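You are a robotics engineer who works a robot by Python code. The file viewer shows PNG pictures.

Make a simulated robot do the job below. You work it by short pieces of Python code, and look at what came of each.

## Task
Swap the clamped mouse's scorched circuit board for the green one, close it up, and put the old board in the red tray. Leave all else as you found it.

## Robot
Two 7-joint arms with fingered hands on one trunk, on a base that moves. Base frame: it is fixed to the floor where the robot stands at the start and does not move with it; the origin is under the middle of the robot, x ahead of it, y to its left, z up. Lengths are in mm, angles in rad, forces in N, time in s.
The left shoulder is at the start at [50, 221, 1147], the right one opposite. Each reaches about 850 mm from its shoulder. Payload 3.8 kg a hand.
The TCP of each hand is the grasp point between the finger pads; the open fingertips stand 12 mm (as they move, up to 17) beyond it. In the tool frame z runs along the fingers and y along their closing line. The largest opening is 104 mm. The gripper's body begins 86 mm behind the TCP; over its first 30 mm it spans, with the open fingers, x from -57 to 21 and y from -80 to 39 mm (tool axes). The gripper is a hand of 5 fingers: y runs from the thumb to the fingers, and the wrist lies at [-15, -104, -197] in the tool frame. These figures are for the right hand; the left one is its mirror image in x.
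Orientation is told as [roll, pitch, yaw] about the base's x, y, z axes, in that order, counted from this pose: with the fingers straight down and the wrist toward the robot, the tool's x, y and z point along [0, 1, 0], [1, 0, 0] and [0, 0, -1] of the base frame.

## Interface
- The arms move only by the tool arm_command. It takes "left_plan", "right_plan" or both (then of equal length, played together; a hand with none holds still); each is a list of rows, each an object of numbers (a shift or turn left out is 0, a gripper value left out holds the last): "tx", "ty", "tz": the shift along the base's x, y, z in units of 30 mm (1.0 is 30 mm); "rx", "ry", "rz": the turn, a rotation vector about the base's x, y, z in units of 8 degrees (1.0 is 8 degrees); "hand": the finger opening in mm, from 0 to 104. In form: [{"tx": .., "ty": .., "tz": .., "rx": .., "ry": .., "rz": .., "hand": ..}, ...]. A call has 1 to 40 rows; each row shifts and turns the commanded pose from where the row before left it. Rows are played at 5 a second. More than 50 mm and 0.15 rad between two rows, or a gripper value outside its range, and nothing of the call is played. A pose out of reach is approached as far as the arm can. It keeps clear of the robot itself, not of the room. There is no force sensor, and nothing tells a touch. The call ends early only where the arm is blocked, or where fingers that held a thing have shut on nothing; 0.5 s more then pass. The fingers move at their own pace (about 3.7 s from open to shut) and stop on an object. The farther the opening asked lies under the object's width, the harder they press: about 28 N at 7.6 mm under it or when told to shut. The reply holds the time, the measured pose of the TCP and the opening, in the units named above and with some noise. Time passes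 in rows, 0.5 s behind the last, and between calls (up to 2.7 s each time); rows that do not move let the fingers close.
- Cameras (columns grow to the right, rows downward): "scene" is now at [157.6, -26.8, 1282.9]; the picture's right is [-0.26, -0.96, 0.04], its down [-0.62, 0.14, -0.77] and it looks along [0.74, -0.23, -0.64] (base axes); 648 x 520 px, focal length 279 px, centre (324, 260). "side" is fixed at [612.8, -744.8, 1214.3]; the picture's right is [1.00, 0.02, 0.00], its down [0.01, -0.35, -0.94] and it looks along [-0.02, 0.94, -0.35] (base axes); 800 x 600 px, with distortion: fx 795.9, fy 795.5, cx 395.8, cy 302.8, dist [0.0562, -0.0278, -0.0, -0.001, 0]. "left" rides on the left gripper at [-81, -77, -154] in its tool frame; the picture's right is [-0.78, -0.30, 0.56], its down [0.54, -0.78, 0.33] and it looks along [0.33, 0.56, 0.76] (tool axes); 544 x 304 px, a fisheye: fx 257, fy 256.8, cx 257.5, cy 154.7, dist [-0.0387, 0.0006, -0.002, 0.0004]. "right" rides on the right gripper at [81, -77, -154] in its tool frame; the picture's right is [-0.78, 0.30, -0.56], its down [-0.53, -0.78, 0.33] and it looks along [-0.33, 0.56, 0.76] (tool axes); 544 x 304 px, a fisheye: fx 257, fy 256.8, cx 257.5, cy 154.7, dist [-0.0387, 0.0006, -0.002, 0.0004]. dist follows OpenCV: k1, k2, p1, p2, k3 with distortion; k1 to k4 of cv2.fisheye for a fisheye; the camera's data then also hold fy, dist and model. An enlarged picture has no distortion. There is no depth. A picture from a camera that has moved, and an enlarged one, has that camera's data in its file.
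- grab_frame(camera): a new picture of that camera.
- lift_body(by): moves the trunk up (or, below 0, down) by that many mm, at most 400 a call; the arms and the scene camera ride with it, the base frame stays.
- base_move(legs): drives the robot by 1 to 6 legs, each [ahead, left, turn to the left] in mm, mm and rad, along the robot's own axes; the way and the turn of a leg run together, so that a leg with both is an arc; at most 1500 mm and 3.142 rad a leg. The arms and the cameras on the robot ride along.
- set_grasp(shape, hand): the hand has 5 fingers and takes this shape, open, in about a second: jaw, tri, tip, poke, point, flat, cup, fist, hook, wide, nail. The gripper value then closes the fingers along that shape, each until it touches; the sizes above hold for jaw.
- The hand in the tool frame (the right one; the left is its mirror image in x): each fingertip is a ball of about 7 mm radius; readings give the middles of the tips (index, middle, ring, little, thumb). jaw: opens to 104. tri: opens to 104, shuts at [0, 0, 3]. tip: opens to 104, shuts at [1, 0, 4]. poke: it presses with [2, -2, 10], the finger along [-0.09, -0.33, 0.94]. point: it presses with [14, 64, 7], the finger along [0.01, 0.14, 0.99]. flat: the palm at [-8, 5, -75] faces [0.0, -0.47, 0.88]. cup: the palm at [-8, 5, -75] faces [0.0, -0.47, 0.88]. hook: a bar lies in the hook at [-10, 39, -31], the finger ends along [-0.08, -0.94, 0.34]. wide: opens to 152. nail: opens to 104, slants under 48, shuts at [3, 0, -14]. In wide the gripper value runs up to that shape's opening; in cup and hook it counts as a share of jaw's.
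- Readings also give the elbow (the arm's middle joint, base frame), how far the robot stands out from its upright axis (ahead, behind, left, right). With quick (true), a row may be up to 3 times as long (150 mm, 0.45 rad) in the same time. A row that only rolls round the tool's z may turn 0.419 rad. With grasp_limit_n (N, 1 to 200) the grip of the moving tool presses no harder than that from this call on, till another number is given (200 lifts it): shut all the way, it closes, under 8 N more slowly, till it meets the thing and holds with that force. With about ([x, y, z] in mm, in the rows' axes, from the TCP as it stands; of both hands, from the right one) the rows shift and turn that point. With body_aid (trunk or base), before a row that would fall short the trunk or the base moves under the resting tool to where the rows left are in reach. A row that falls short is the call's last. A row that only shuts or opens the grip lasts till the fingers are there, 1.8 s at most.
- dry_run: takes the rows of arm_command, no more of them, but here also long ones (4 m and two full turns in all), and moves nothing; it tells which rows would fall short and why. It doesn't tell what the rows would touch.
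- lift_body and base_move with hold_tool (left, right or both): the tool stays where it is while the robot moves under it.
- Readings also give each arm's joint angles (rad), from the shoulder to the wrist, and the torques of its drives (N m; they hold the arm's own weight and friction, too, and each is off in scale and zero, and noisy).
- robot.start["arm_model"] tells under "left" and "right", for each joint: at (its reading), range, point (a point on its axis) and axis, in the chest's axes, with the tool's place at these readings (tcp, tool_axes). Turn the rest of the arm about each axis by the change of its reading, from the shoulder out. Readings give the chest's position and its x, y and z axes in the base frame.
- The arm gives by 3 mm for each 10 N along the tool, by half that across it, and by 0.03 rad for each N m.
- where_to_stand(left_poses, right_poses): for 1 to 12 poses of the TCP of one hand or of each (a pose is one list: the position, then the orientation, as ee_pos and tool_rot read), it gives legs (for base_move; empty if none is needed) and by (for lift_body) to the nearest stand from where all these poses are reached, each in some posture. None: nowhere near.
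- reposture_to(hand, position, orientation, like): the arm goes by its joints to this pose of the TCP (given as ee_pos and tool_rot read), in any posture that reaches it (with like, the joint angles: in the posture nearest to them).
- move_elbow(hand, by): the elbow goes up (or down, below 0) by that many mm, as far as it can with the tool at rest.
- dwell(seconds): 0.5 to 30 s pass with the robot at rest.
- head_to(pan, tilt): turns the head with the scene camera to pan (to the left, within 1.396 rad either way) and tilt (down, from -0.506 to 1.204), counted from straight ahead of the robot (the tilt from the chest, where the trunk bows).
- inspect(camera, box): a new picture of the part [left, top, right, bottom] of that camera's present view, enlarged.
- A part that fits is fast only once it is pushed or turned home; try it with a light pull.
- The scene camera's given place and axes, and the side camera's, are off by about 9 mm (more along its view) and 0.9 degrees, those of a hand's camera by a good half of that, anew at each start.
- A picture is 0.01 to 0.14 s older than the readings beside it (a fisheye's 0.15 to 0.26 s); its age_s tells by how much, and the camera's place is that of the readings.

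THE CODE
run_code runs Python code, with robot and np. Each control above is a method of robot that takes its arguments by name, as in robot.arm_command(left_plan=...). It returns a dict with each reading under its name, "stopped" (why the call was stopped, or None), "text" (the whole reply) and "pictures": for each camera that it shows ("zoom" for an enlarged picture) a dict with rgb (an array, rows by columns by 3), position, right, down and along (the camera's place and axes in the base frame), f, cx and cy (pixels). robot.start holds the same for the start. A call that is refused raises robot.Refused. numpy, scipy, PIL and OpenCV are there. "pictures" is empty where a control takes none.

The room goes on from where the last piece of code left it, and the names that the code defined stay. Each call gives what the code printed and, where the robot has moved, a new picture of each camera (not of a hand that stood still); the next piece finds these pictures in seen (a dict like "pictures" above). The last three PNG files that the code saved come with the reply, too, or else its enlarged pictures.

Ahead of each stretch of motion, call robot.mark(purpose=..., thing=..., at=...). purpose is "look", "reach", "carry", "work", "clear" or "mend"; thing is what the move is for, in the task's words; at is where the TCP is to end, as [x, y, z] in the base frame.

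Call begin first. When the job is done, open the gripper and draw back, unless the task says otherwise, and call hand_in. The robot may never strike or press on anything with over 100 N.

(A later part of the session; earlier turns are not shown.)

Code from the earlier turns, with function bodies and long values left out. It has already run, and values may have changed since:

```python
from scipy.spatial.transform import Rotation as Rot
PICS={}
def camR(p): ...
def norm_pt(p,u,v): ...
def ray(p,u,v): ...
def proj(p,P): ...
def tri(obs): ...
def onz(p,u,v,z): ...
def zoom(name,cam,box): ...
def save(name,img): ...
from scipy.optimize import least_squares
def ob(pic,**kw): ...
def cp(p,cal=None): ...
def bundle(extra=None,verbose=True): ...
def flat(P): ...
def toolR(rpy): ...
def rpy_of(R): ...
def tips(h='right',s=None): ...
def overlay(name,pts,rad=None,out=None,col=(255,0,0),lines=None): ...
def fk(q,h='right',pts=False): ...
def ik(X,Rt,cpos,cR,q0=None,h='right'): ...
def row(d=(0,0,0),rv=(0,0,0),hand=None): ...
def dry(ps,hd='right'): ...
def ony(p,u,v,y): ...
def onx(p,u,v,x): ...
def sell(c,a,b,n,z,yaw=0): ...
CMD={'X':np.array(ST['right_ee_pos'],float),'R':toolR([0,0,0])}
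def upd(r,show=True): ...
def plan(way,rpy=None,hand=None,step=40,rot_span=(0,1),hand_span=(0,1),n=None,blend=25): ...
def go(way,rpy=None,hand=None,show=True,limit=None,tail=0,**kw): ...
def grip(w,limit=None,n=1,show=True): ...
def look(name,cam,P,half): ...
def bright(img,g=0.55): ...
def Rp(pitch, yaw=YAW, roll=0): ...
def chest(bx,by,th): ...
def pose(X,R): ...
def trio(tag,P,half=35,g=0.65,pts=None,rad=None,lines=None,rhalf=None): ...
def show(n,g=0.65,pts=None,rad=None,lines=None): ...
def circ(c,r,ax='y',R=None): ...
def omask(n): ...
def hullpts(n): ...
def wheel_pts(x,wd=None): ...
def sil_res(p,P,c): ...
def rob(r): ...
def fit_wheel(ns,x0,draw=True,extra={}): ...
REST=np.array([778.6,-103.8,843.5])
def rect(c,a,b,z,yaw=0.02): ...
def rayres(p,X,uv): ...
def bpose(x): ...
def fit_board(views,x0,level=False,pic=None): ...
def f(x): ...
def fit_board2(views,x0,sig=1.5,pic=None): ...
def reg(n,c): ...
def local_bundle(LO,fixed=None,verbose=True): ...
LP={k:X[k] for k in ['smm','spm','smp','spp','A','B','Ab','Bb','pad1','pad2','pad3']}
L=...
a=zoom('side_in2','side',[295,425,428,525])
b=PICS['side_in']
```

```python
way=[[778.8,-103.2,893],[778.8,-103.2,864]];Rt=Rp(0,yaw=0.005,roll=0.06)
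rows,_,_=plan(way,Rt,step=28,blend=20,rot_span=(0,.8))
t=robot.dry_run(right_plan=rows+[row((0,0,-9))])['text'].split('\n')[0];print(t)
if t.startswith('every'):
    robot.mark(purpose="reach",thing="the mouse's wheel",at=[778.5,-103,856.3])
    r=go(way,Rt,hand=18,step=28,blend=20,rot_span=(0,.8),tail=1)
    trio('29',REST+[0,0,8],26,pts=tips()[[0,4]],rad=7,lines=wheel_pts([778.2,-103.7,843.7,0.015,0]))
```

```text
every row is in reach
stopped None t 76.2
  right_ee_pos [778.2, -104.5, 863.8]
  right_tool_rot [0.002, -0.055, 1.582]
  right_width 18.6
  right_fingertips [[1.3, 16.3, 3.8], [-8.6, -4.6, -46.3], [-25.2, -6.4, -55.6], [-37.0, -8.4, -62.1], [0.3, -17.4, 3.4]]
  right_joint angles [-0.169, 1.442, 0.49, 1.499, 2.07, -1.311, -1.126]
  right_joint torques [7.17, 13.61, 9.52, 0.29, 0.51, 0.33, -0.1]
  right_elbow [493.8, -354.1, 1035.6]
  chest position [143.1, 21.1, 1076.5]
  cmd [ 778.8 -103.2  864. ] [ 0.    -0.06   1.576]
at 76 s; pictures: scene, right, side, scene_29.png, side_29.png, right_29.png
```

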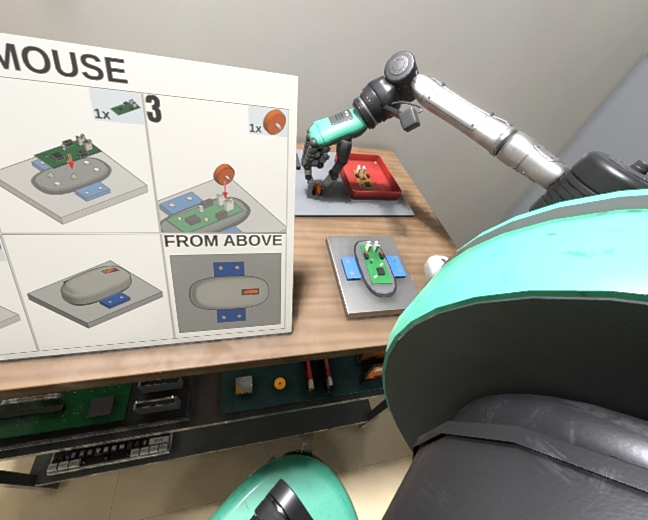

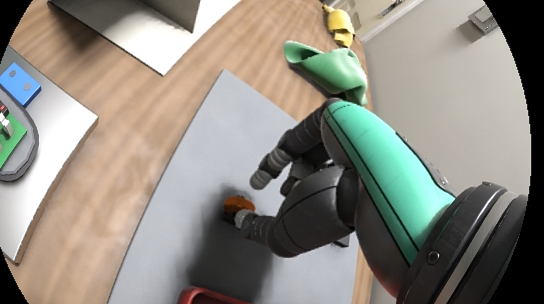

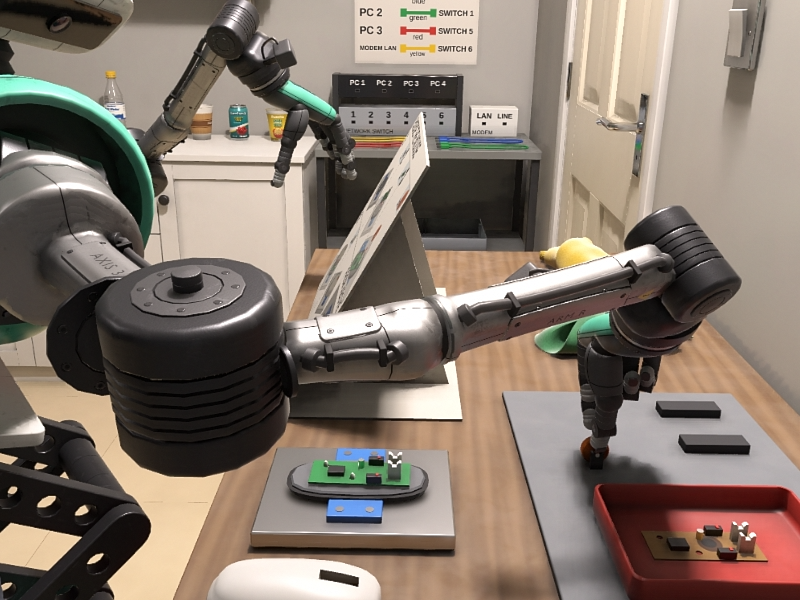

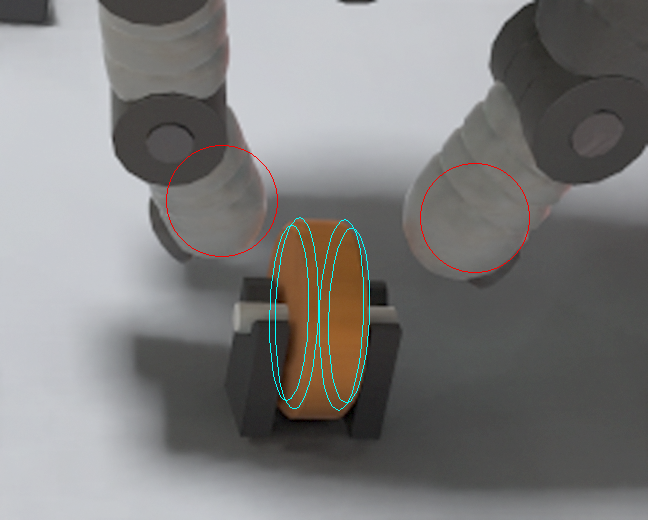

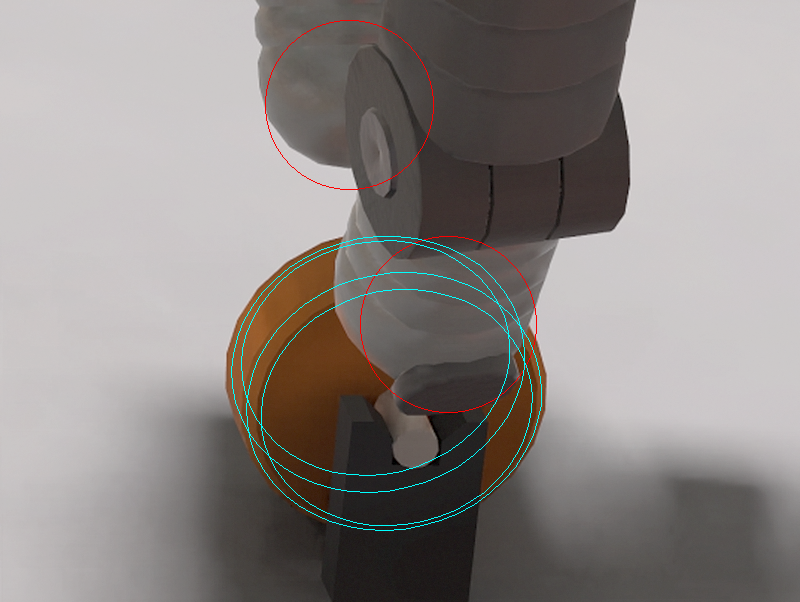

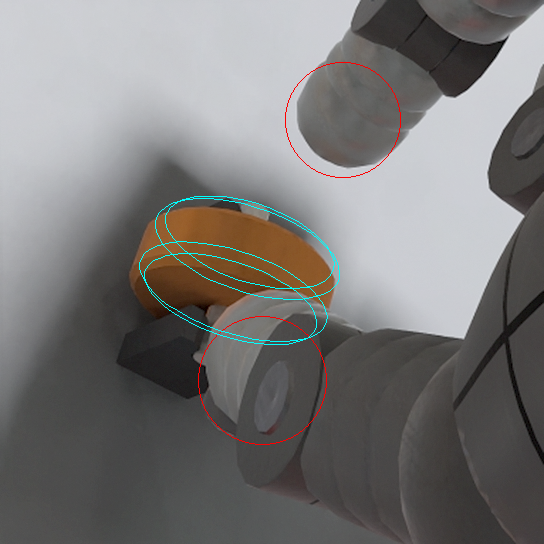

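```python
look('scene_new','scene',[580,-165,856],36);look('side_new','side',[580,-165,856],36)
r=go([CMD['X']+[0.8,0,-8.5]],n=3,tail=1)
r=grip(0,limit=5,n=2)
trio('30',REST+[0,0,6],26)
```

```text
stopped None t 77.1
  right_ee_pos [777.7, -103.8, 854.6]
  right_tool_rot [0.0, -0.055, 1.582]
  right_width 18.6
  right_fingertips [[1.3, 16.3, 3.8], [-8.6, -4.6, -46.3], [-25.2, -6.4, -55.6], [-37.0, -8.4, -62.1], [0.3, -17.4, 3.4]]
  right_joint angles [-0.171, 1.438, 0.471, 1.497, 2.073, -1.293, -1.14]
  right_joint torques [7.09, 14.35, 9.21, -0.4, 0.65, 0.37, -0.17]
  right_elbow [494.5, -354.0, 1032.0]
  chest position [143.1, 21.2, 1076.5]
  cmd [ 779.6 -103.2  855.5] [ 0.    -0.06   1.576]
stopped None t 78.8
  right_ee_pos [777.7, -103.7, 855.1]
  right_tool_rot [0.0, -0.055, 1.582]
  right_width 2.4
  right_fingertips [[0.8, 6.9, 5.5], [-8.7, -3.2, -54.3], [-25.1, -6.5, -60.8], [-35.5, -8.3, -67.4], [0.9, -11.1, 3.0]]
  right_joint angles [-0.171, 1.438, 0.471, 1.497, 2.073, -1.293, -1.138]
  right_joint torques [7.45, 13.47, 9.15, 0.2, 0.46, 0.27, -0.11]
  right_elbow [494.5, -354.0, 1032.0]
  chest position [143.0, 21.2, 1076.5]
  cmd [ 779.6 -103.2  855.5] [ 0.    -0.06   1.576]
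at 79 s; pictures: scene, right, side, scene_30.png, side_30.png, right_30.png
```

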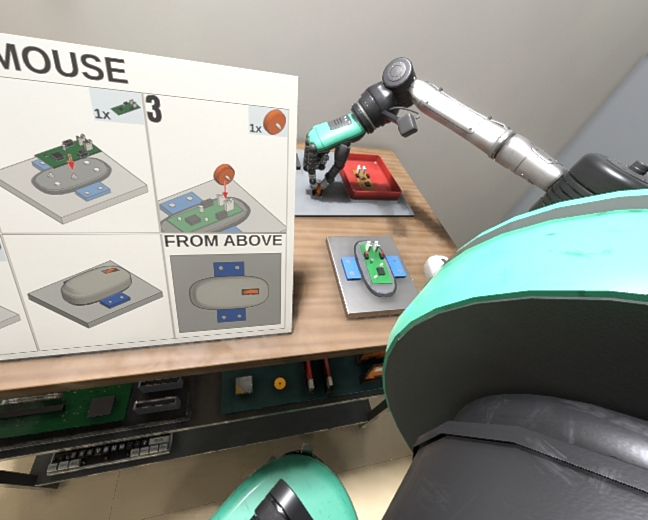

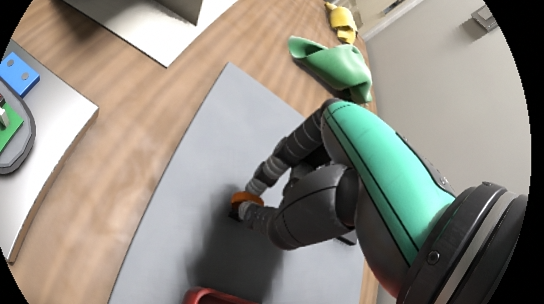

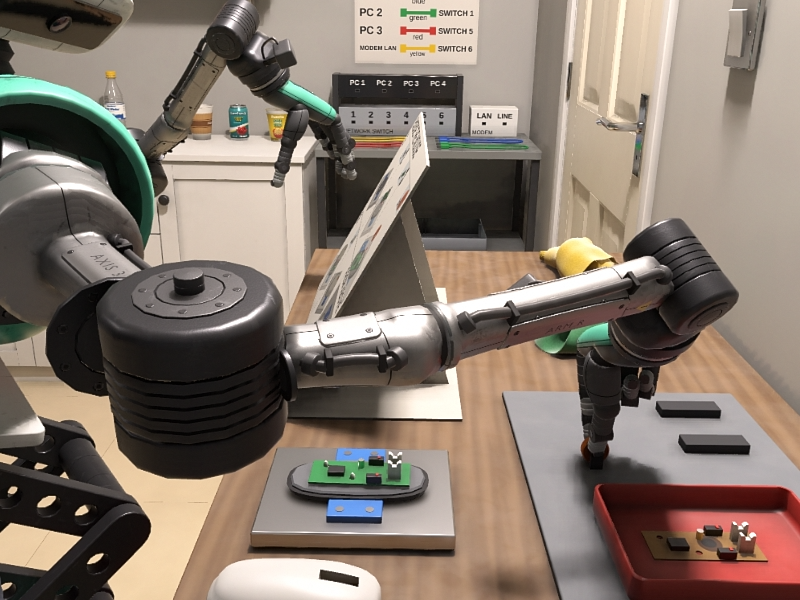

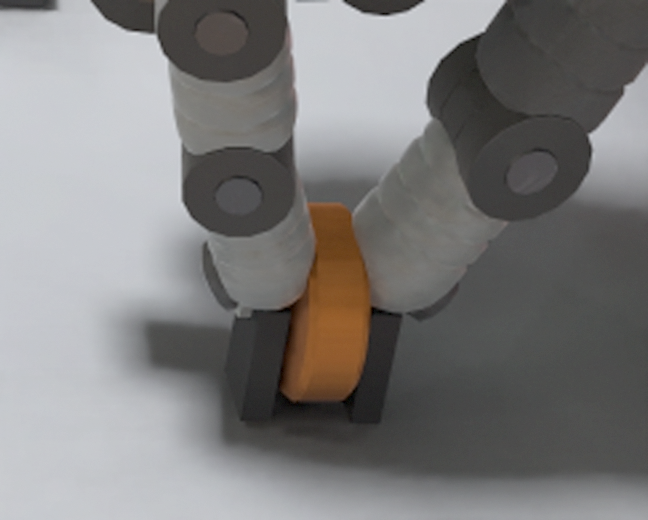

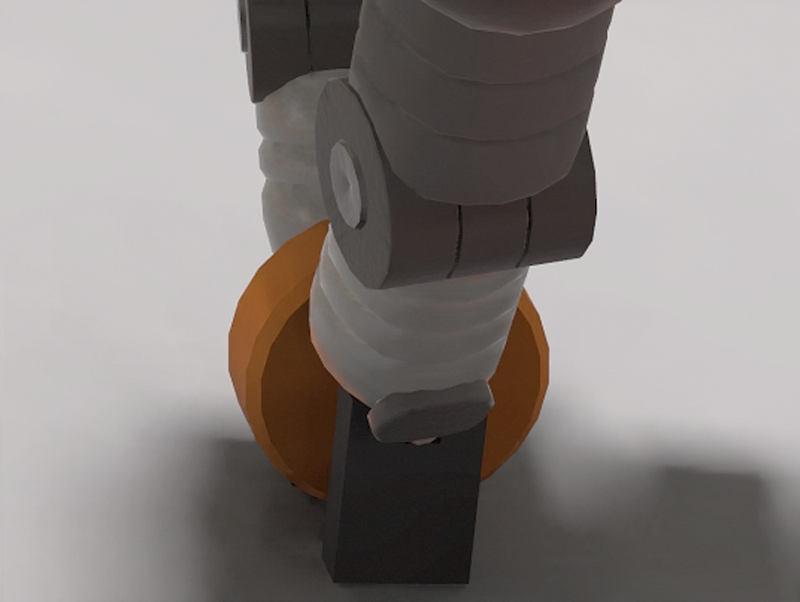

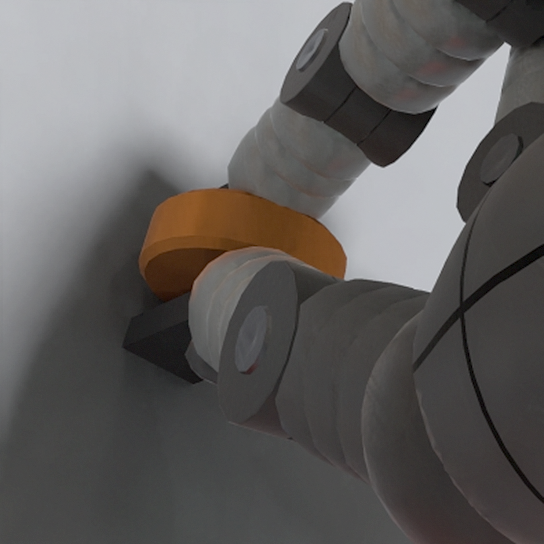

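```python
X=CMD['X'];way=[[X[0]-0.5,X[1],906],[597,-166,908],[597,-166,896]];Rt=Rp(0,yaw=-0.015,roll=0.06)
rows,_,_=plan(way,Rt,step=26,blend=20,rot_span=(0.2,.9))
t=robot.dry_run(right_plan=rows+[row((0,0,-20))])['text'].split('\n')[0];print(t)
if t.startswith('every'):
    robot.mark(purpose="carry",thing="the mouse's wheel",at=[597,-165.5,877])
    r=go(way,Rt,step=26,blend=20,rot_span=(0.2,.9),tail=1)
    trio('31',[592,-166,870],32)
```

```text
every row is in reach
stopped None t 82.4
  right_ee_pos [595.4, -165.1, 894.9]
  right_tool_rot [0.003, -0.054, 1.565]
  right_width 1.9
  right_fingertips [[0.8, 6.9, 5.5], [-8.8, -1.4, -56.9], [-24.6, -6.0, -63.7], [-37.2, -6.0, -69.6], [0.9, -11.1, 3.0]]
  right_joint angles [-0.492, 0.764, 1.246, 2.187, 1.857, -1.738, -0.867]
  right_joint torques [0.65, 9.6, 6.32, 0.87, 0.49, 0.51, -0.15]
  right_elbow [346.1, -381.1, 918.9]
  chest position [142.9, 21.0, 1077.0]
  cmd [ 597. -166.  896.] [ 0.    -0.06   1.556]
at 82 s; pictures: scene, right, side, scene_31.png, side_31.png, right_31.png
```

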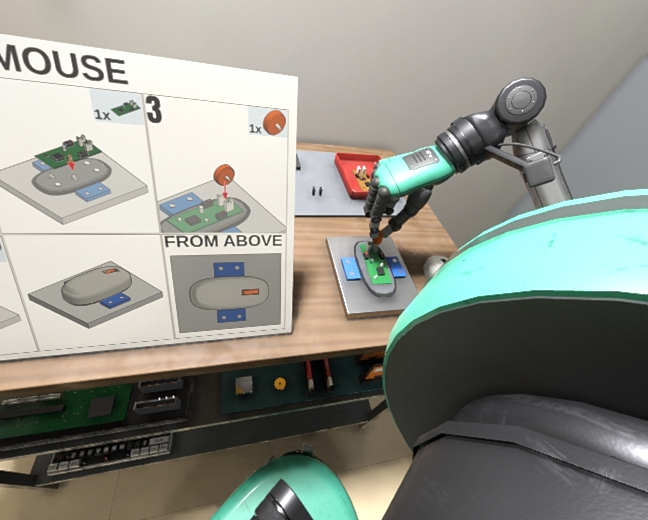

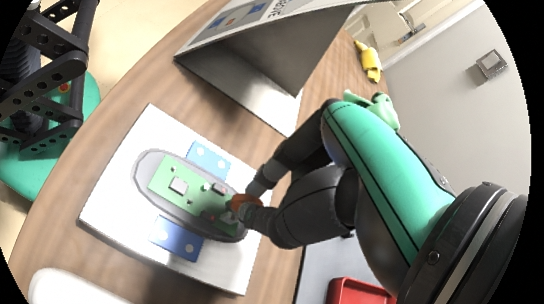

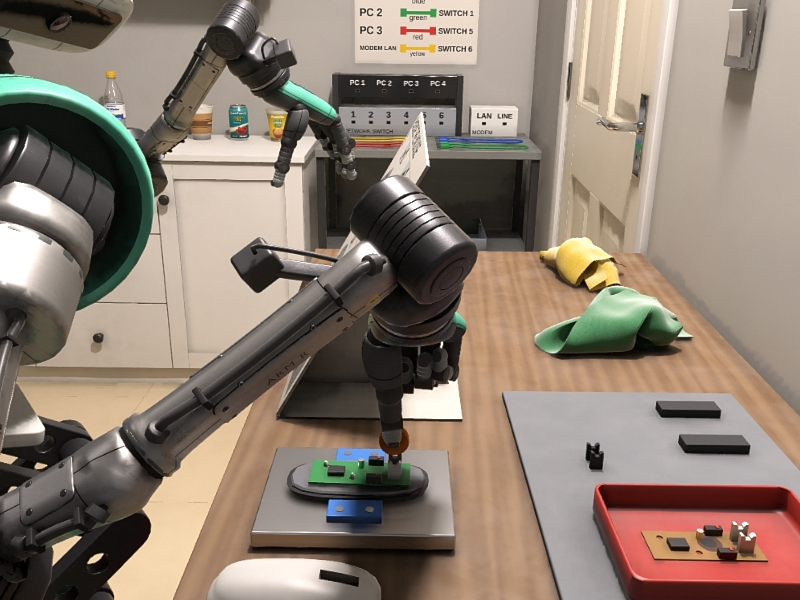

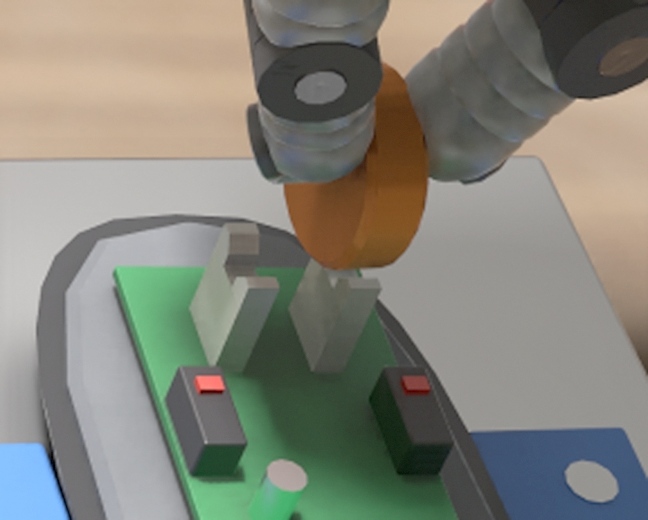

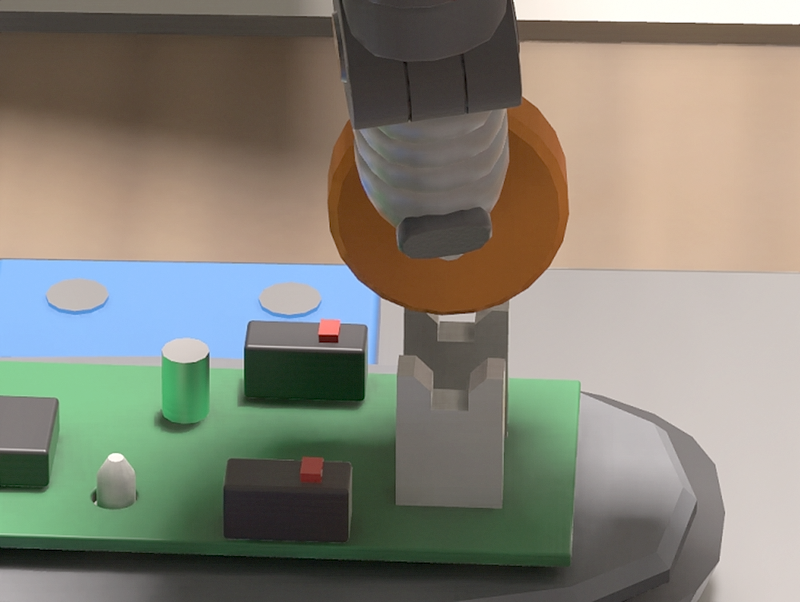

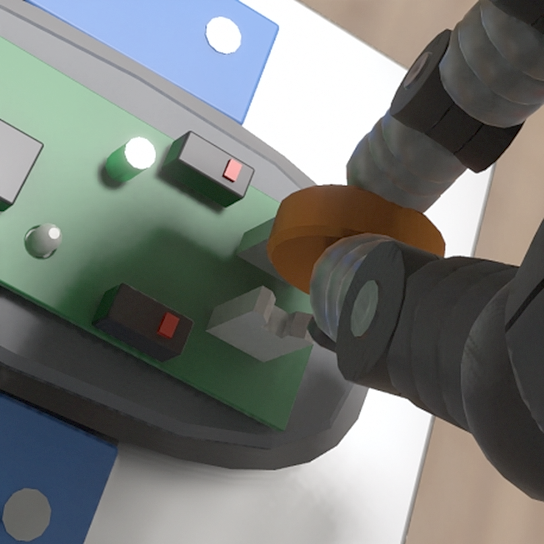

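```python
L={'scene_31':dict(spm=(592,481),fN=(381,288),fNi=(351,288),fNb=(341,372),bF=(209,382),bN=(416,382),led=(287,476),cpp=(114,267)),
'side_31':dict(smp=(77.5,295),spp=(290,298.5),B=(116,458),fN=(397,376),fNi=(399,355),fNb=(395,503),bF=(329,326),bN=(312,464),led=(185.5,350),cpp=(580,381)),
'right_31':dict(spm=(27,514),spp=(224,35),B=(54,233),fN=(263,307),fNb=(205,329),bF=(233,171),bN=(170,325),led=(140,154))}
L['right_31'].pop('fN')
X,RP=local_bundle(L,LP)
def fit_wheel2(Pp,x0):
    ns=list(Pp);C={n:hullpts(n) for n in ns}
    def f(x):
        return np.concatenate([[(x[-1]-0.2)/0.15]]+[rob((sil_res(Pp[n],np.vstack(wheel_pts(x)),C[n])-x[-1])/0.15)*np.sqrt(30/len(C[n])) for n in ns])
    s=least_squares(f,np.r_[x0[:5],0.2],x_scale=[1,1,1,.05,.05,1]);x=s.x
    print('wheel',x[:3].round(2),'yaw,roll deg',np.degrees(x[3:5]).round(1),x[5].round(2),'cost',round(s.cost,1));return x
xw=fit_wheel2(RP,np.r_[596,-166,883,0,0]);xw=fit_wheel2({k:RP[k] for k in ['scene_31','side_31']},np.r_[596,-166,883,0,0])
C=RP['scene_31'];print('far fork',onx(C,277,287,X['fN'][0]+0.3),onx(C,246,287,X['fN'][0]+0.4),'near',onx(C,351,288,X['fN'][0]),onx(C,381,288,X['fN'][0]))
print('notch',ony(RP['side_31'],450,409,X['fN'][1]),ony(RP['side_31'],456,341,X['fN'][1]+15))
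```

```text
fN [ 591.87 -175.65  866.99]
fNi [ 591.89 -171.63  867.05]
fNb [ 591.72 -175.39  851.71]
bF [ 583.72 -153.02  859.21]
bN [ 583.37 -180.29  859.12]
led [ 568.64 -158.57  859.15]
cpp [ 610.62 -150.07  851.53]
rms 0.07 []
{'scene_31': [0.6, -1.1, 0.5], 'side_31': [-0.0, -0.0, -0.0], 'right_31': [0.6, -0.3, -0.4]}
wheel [ 596.76 -167.63  883.82] yaw,roll deg [ 3.1 -0.9] 0.09 cost 50.0
wheel [ 596.65 -167.54  883.99] yaw,roll deg [ 2.7 -3.2] 0.24 cost 16.7
far fork [ 592.2 -161.9  867. ] [ 592.3 -157.9  867. ] near [ 591.9 -171.6  867.1] [ 591.9 -175.6  867. ]
notch [ 597.4 -175.7  863.2] [ 597.5 -160.7  862.4]
at 82 s; pictures: none, as the robot has not moved
```

```python
LPB=dict(LP);LPB.update(X)
dR=(Rot.from_euler('z',np.radians(-3.2))*Rot.from_euler('x',np.radians(1.5))).as_matrix()
r=go([CMD['X']+[0.7,0.8,-5]],dR@CMD['R'],n=3,tail=1)
trio('32',[592,-166,870],32)
```

```text
stopped None t 83.4
  right_ee_pos [596.6, -165.8, 891.2]
  right_tool_rot [0.0, -0.083, 1.502]
  right_width 1.9
  right_fingertips [[0.8, 6.9, 5.5], [-8.8, -1.4, -56.9], [-24.6, -6.0, -63.7], [-37.2, -6.0, -69.6], [0.9, -11.1, 3.0]]
  right_joint angles [-0.489, 0.719, 1.246, 2.199, 1.836, -1.705, -0.848]
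  right_joint torques [0.26, 8.53, 6.43, 1.51, 0.46, 0.61, -0.08]
  right_elbow [333.0, -376.4, 911.2]
  chest position [142.9, 21.1, 1077.0]
  cmd [ 597.7 -165.2  891. ] [ 0.    -0.086  1.5  ]
at 83 s; pictures: scene, right, side, scene_32.png, side_32.png, right_32.png
```

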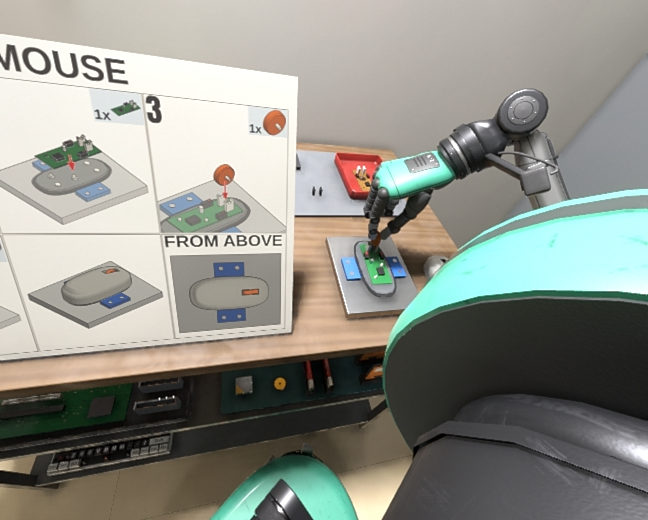

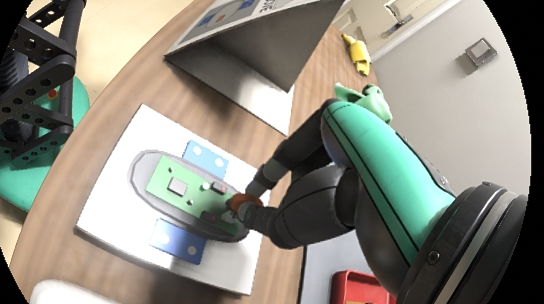

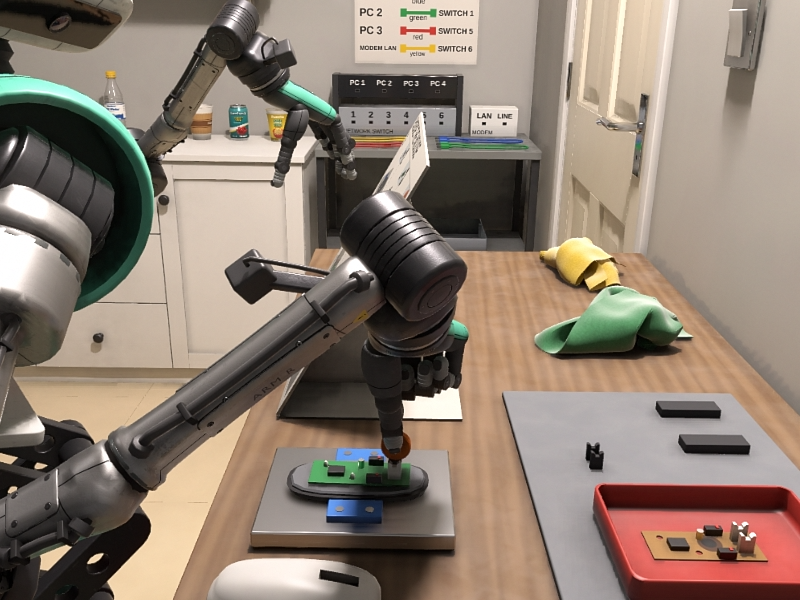

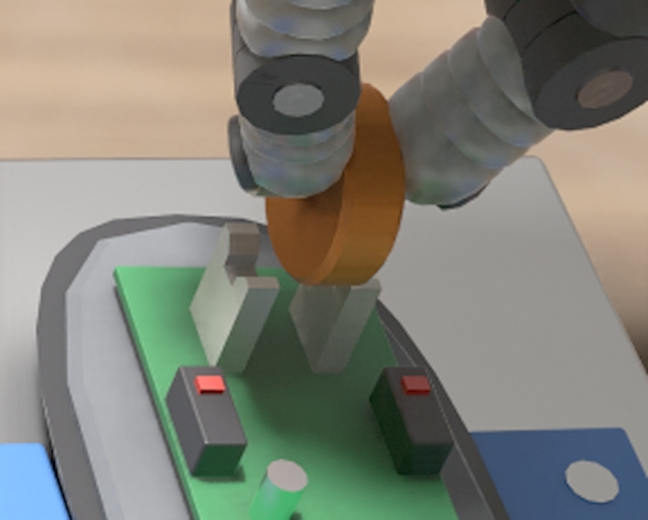

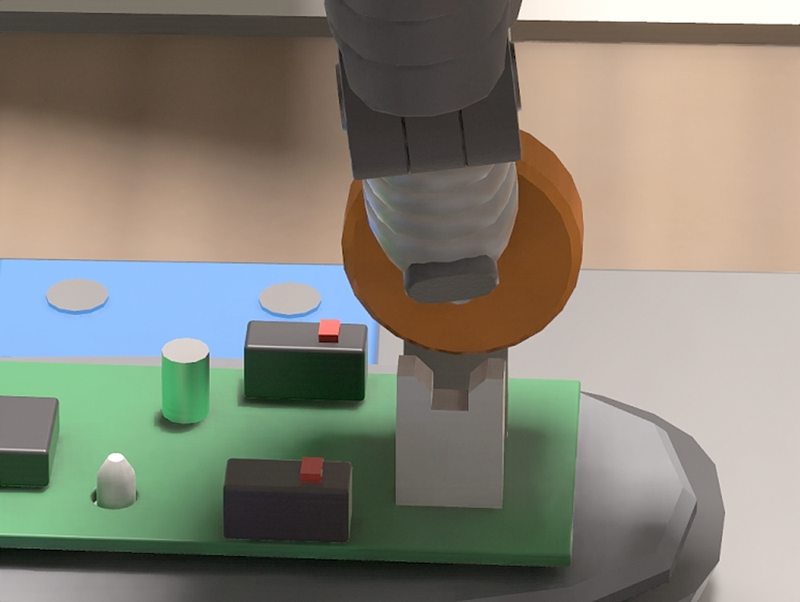

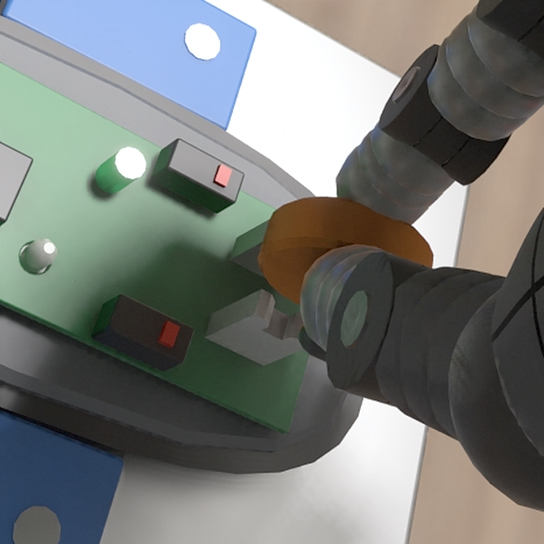

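```python
def register(n,pts,fixed):
    rs={k:ray(cp(n),*uv) for k,uv in pts.items()};piv=np.array([565,-165,850.])
    def f(c):
        R=Rot.from_rotvec(c[3:]).as_matrix()
        return np.concatenate([np.cross(fixed[k]-(R@(o-piv)+piv+c[:3]),R@d)/0.15 for k,(o,d) in rs.items()]+[c[:3]/1.5,c[3:]/0.008])
    s=least_squares(f,np.zeros(6),x_scale=[1,1,1,.005,.005,.005]);return reg(n,s.x)
RP2={'scene_32':register('scene_32',L['scene_31'],LPB),'side_32':cp('side_32'),'right_32':register('right_32',dict(spm=(37.5,530),spp=(203,41.5),B=(48.5,248),fNb=(205,337),bF=(223,175),bN=(170,332),led=(131,163)),LPB)}
xw=fit_wheel2(RP2,np.r_[596,-166,879,0,0]);xw=fit_wheel2({k:RP2[k] for k in ['scene_32','side_32']},np.r_[596,-166,879,0,0])
```

```text
wheel [ 598.5  -167.39  878.71] yaw,roll deg [-0.3  0.7] -0.01 cost 52.4
wheel [ 598.3  -167.21  878.95] yaw,roll deg [-1.5 -0.8] 0.19 cost 19.2
at 83 s; pictures: none, as the robot has not moved
```

```python
X0=CMD['X']
r=go([X0+[-0.6,0.7,-2],X0+[-0.6,0.7,-13.4]],n=6,blend=1,tail=1)
trio('33',[592,-166,870],32)
RP2={'scene_33':register('scene_33',dict(spm=(592,481)),LPB),'side_33':cp('side_33')}
xw=fit_wheel2(RP2,np.r_[597,-166,865,0,0])
```

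```text
stopped None t 85.1
  right_ee_pos [596.2, -164.9, 876.4]
  right_tool_rot [0.001, -0.085, 1.503]
  right_width 1.9
  right_fingertips [[0.8, 6.9, 5.5], [-8.8, -1.4, -56.9], [-24.6, -6.0, -63.7], [-37.2, -6.0, -69.6], [0.9, -11.1, 3.0]]
  right_joint angles [-0.497, 0.689, 1.218, 2.208, 1.81, -1.686, -0.876]
  right_joint torques [-0.07, 8.76, 6.32, 1.81, 0.59, 0.36, -0.07]
  right_elbow [323.9, -374.8, 908.4]
  chest position [142.9, 21.0, 1077.0]
  cmd [ 597.1 -164.5  877.6] [ 0.    -0.086  1.5  ]
wheel [ 596.96 -165.93  865.09] yaw,roll deg [-0.5 -2.1] 0.16 cost 61.5
at 85 s; pictures: scene, right, side, scene_33.png, side_33.png, right_33.png
```

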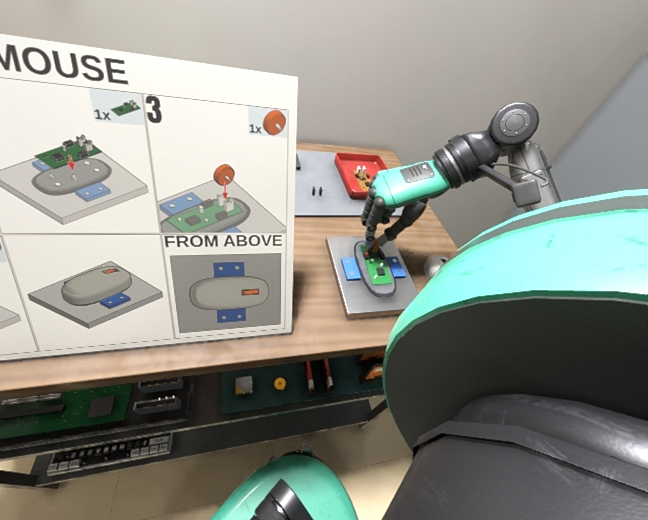

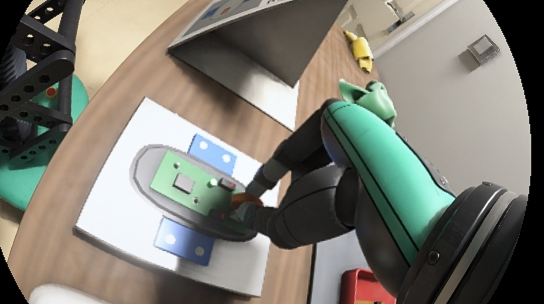

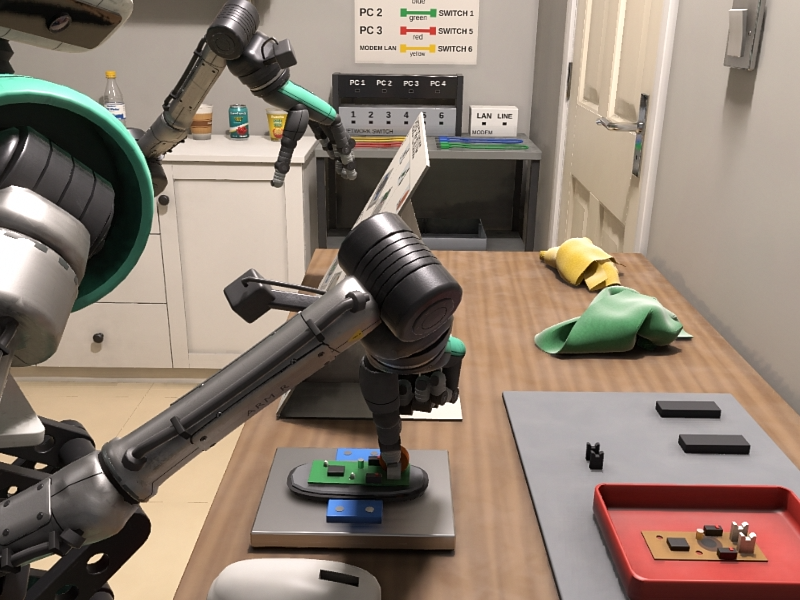

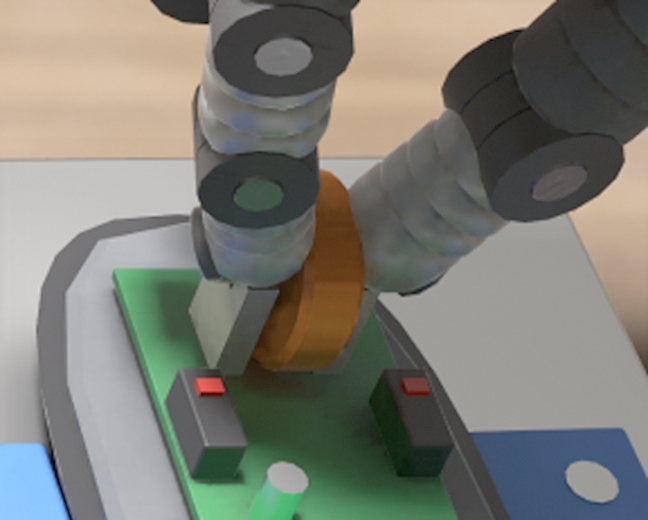

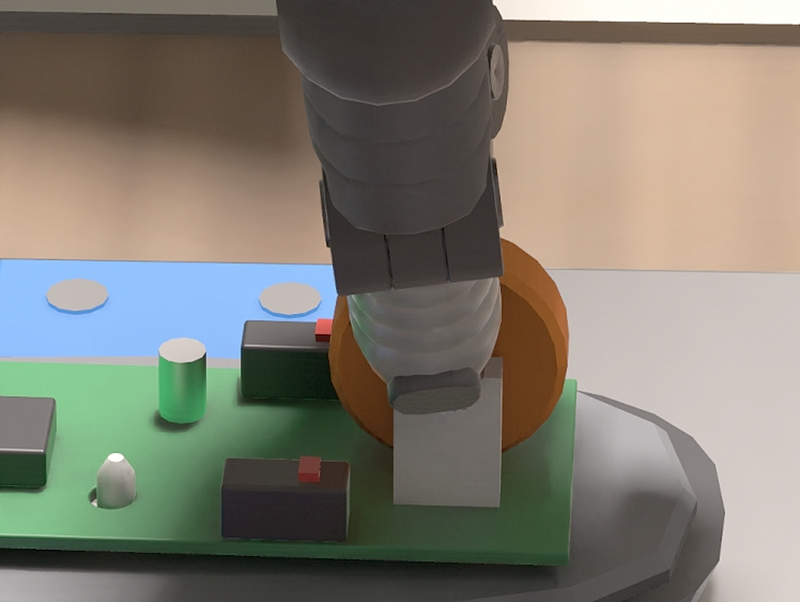

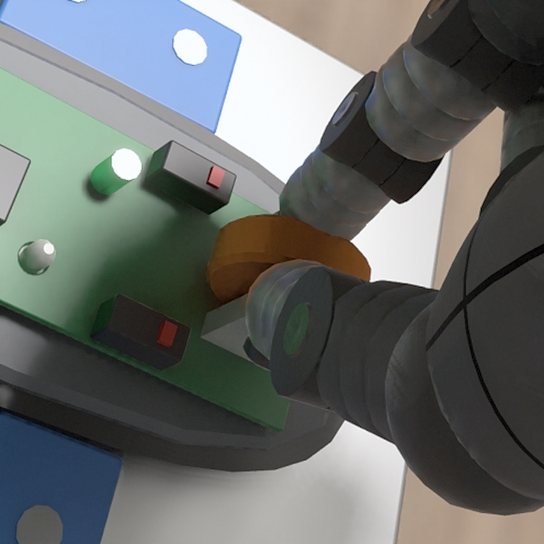

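```python
robot.mark(purpose="work",thing="the mouse's wheel",at=[596.5,-164,876.4])
r=go([CMD['X']+[0.2,0.9,-0.2]],n=1,tail=1,show=False)
look('scene_34','scene',[592,-166,870],32);look('side_34','side',[592,-166,870],32)
RP2={'scene_34':register('scene_34',dict(spm=(592,481)),LPB),'side_34':cp('side_34')}
xw=fit_wheel2(RP2,np.r_[597,-166,865,0,0])
robot.mark(purpose="clear",thing="the mouse's wheel",at=[596.5,-164,905])
grip(18,show=False)
r=go([CMD['X']+[0,0,30]],n=4,hand=40)
trio('35',[586,-166,860],34)
```

```text
wheel [ 596.96 -165.75  864.81] yaw,roll deg [-0.5 -1.1] 0.17 cost 53.2
stopped None t 88.3
  right_ee_pos [594.4, -164.0, 907.0]
  right_tool_rot [-0.001, -0.084, 1.503]
  right_width 39.2
  right_fingertips [[-0.2, 27.8, 3.8], [-8.5, -2.7, -47.6], [-25.2, -6.8, -56.3], [-35.8, -8.5, -61.6], [0.5, -27.9, 2.4]]
  right_joint angles [-0.473, 0.744, 1.278, 2.206, 1.864, -1.731, -0.806]
  right_joint torques [0.29, 9.67, 6.49, 1.09, 0.51, 0.53, -0.1]
  right_elbow [345.4, -379.0, 913.7]
  chest position [142.9, 21.1, 1077.0]
  cmd [ 597.3 -163.6  907.4] [ 0.    -0.086  1.5  ]
at 88 s; pictures: scene, right, side, scene_35.png, side_35.png, right_35.png
```

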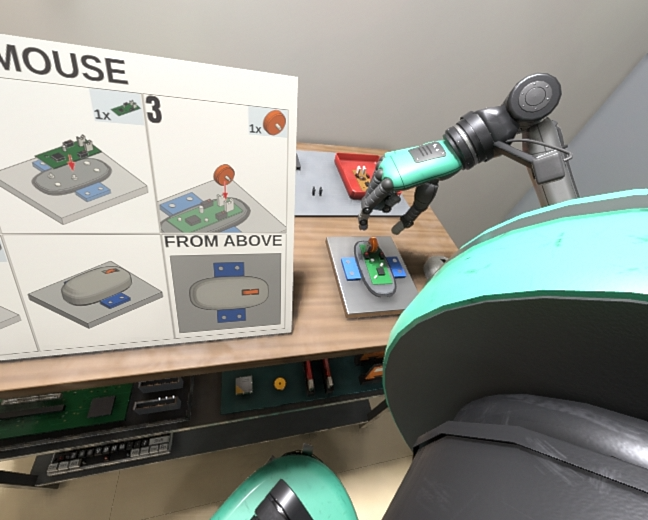

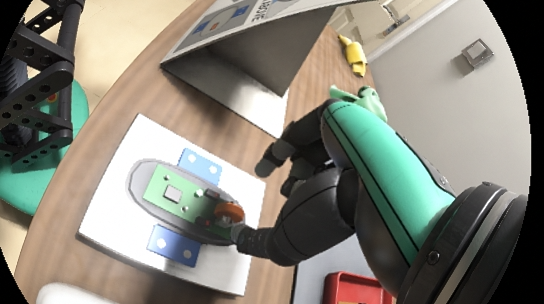

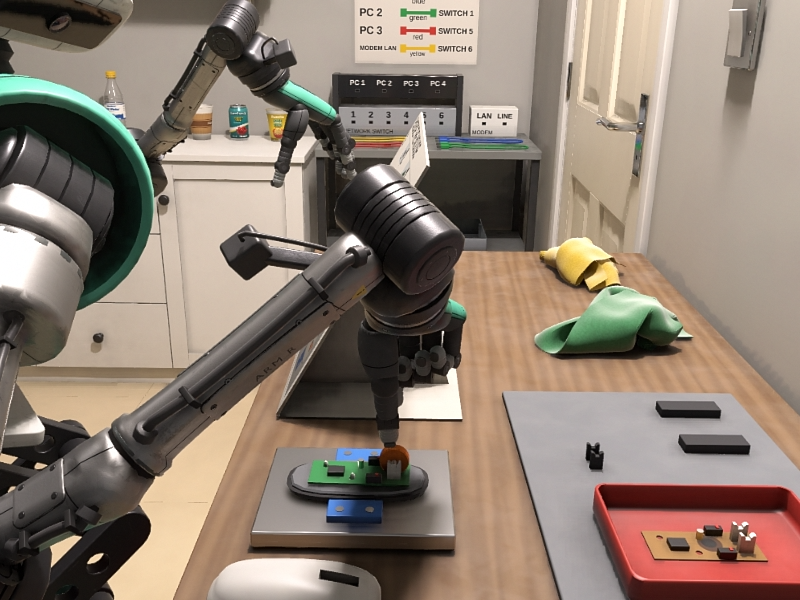

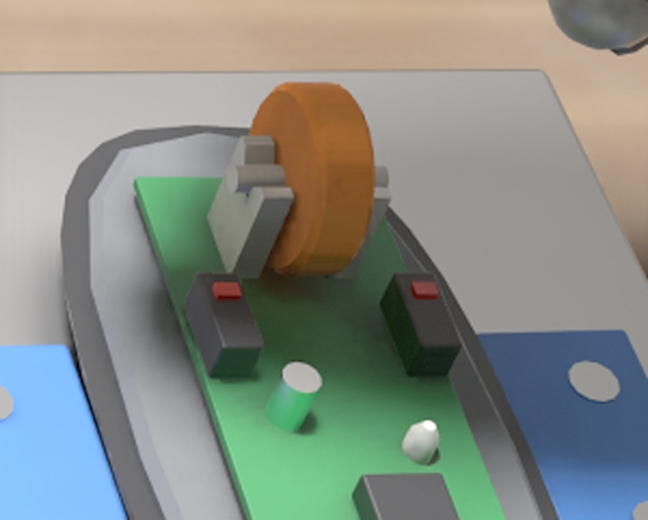

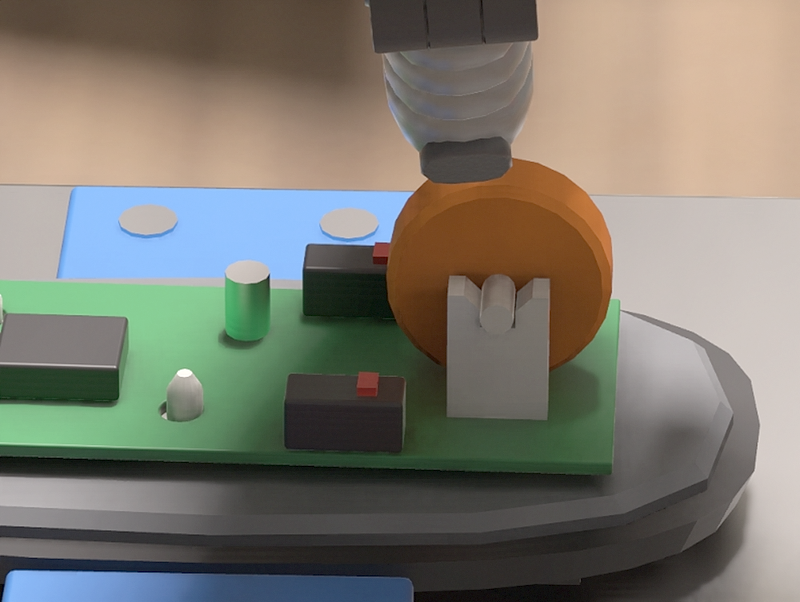

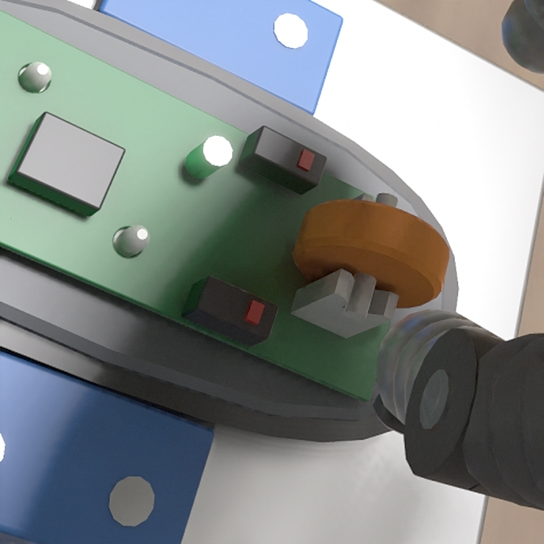

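```python
RP2={'scene_35':register('scene_35',dict(spm=(594,381),B=(429,425)),LP),'side_35':cp('side_35'),'right_35':register('right_35',dict(spm=(132,501),spp=(290.5,30.5),A=(43,69),B=(142,234)),LP)}
xw=fit_wheel2(RP2,np.r_[597,-166,865,0,0])
LS={'side_pl':dict(smm=(346,376),spm=(450.5,378),slot_mp=(483,141),slot_pp=(594,164),slot_mm=(482,161),slot_pm=(594,185.5)),
'side_2':dict(smm=(325,497),spm=(454.5,500),slot_mp=(495,207),slot_pp=(632,236),slot_mm=(493,233),slot_pm=(631.5,263)),
'scene_pl':dict(smm=(419.5,231),spm=(398,186.5),smp=(192.5,272),spp=(177,224.5),slot_pp=(258,94),slot_pm=(282,91),slot_mp=(276,128.5),slot_mm=(301.5,125)),
'scene_2':dict(smm=(484,306.5),smp=(180,361.5),slot_pp=(266,122),slot_pm=(300,118),slot_mp=(292,169),slot_mm=(327,164)),
'right_pl':dict(smm=(413,351),spm=(435,317),smp=(240.5,240),spp=(270.5,207),slot_pp=(396,182),slot_pm=(415,197),slot_mp=(374,208),slot_mm=(393,222.5))}
SL,RPS=local_bundle(LS,LP)
zoom('side_sh','side',[195,470,395,600]);show('side_sh')
look('right_sh','right',[532,-300,845],85);show('right_sh')
look('scene_sh','scene',[560,-290,845],55);show('scene_sh')
```

```text
wheel [ 597.14 -165.99  864.69] yaw,roll deg [-0.1  0.5] 0.04 cost 51.1
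slot_mp [ 584.1 -160.7  878.9]
slot_pp [ 610.72 -160.48  873.02]
slot_mm [ 584.18 -170.38  878.72]
slot_pm [ 610.79 -170.33  872.67]
rms 0.18 [(('right_pl', 'spm'), np.float64(0.38)), (('right_pl', 'slot_pm'), np.float64(0.42))]
{'side_pl': [0.0, 0.0, 0.0], 'side_2': [-0.0, -0.0, -0.0], 'scene_pl': [-0.3, -0.6, 0.8], 'scene_2': [-0.5, -0.5, 1.1], 'right_pl': [0.6, -0.5, 0.2]}
at 88 s; pictures: side_sh.png, right_sh.png, scene_sh.png
```

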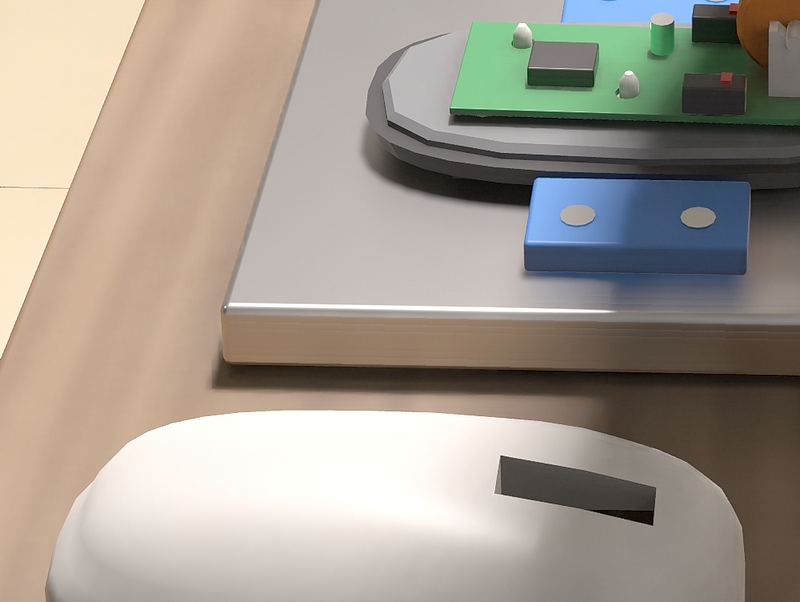

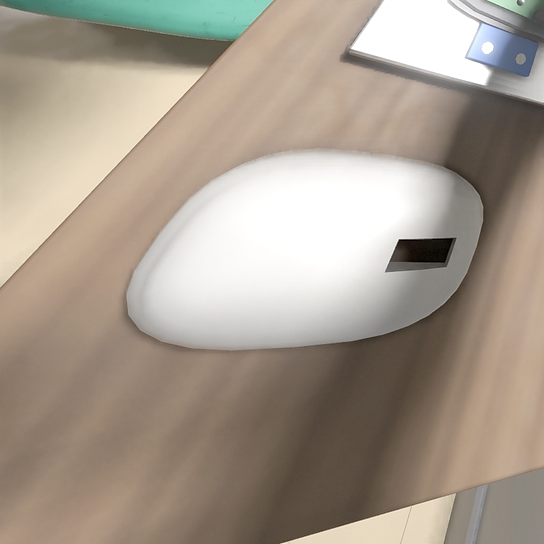

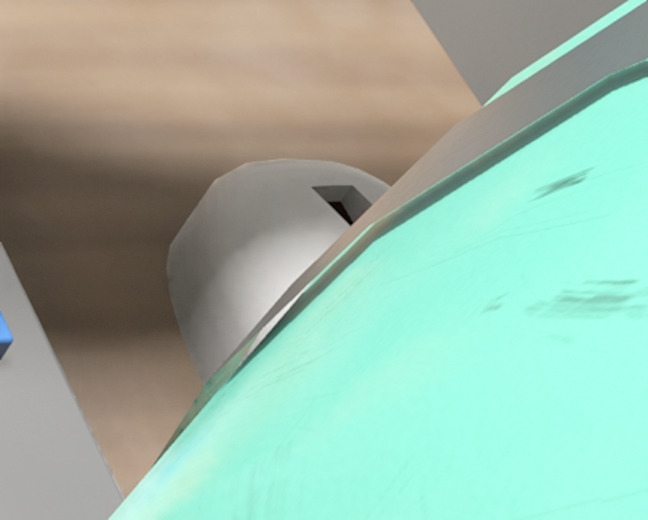

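```python
SC=np.array([566.1,-165.9,845.7]);SY=0.014
Rz=Rot.from_euler('z',SY).as_matrix()
SM={k:Rz.T@(v-SC) for k,v in SL.items()};print(SM)
S=cp('side_sh');H=cp('right_sh');C=cp('scene_sh')
for k,a,b in [('slot_mp',(501,455),(398,240)),('slot_pp',(656,487),(457,237)),('slot_mm',(495,493),(385,272)),('slot_pm',(654,526),(447,267))]:
    print(k,onz(S,*a,824.3+SM[k][2]),onz(H,*b,824.3+SM[k][2]))
print(onz(C,312,187,851.3),onz(C,353,185,851.3))
print([onz(H,*uv,824.3) for uv in [(128,313),(160,343),(215,350),(290,348),(360,341),(420,320),(465,280)]], onz(H,488,48,844.3),onz(H,521,59,844.3))
for n in ['side_sh','right_sh','right_6']: show(n,lines=[sell((533.3,-299.5),60,30,2.6,z,0.0) for z in(824.3,843)])
print(dry([pose([526,-299,905],Rp(0,0,0.01)),pose([526,-299,839],Rp(0,0,0.01)),pose([526,-299,905],Rp(0,0,0.01)),pose([558,-166,905],Rp(0,0.014,0.01)),pose([558,-166,855],Rp(0,0.014,0.01))])['text'].split('\n')[0])
```

```text
{'slot_mp': array([18.07545068,  4.94247487, 33.20023382]), 'slot_pp': array([44.69094749,  4.79157375, 27.32489584]), 'slot_mm': array([18.01616957, -4.73236962, 33.01556575]), 'slot_pm': array([44.62367571, -5.05777371, 26.97215576])}
slot_mp [ 551.2 -299.4  857.5] [ 550.4 -295.   857.5]
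slot_pp [ 577.6 -299.1  851.6] [ 577.3 -293.7  851.6]
slot_mm [ 551.3 -309.   857.3] [ 550.9 -304.5  857.3]
slot_pm [ 578.  -308.6  851.3] [ 577.7 -303.9  851.3]
[ 574.1 -290.3  851.3] [ 574.4 -299.9  851.3]
[array([ 478.4, -326.3,  824.3]), array([ 492.7, -333.4,  824.3]), array([ 509.9, -335.6,  824.3]), array([ 534.1, -336. ,  824.3]), array([ 559.5, -334.9,  824.3]), array([ 582.5, -329.2,  824.3]), array([ 598.4, -315.7,  824.3])] [ 555.7 -207.5  844.3] [ 579.9 -207.1  844.3]
every row is in reach
at 88 s; pictures: scene, side, side_sh.png, right_sh.png, right_6.png
```

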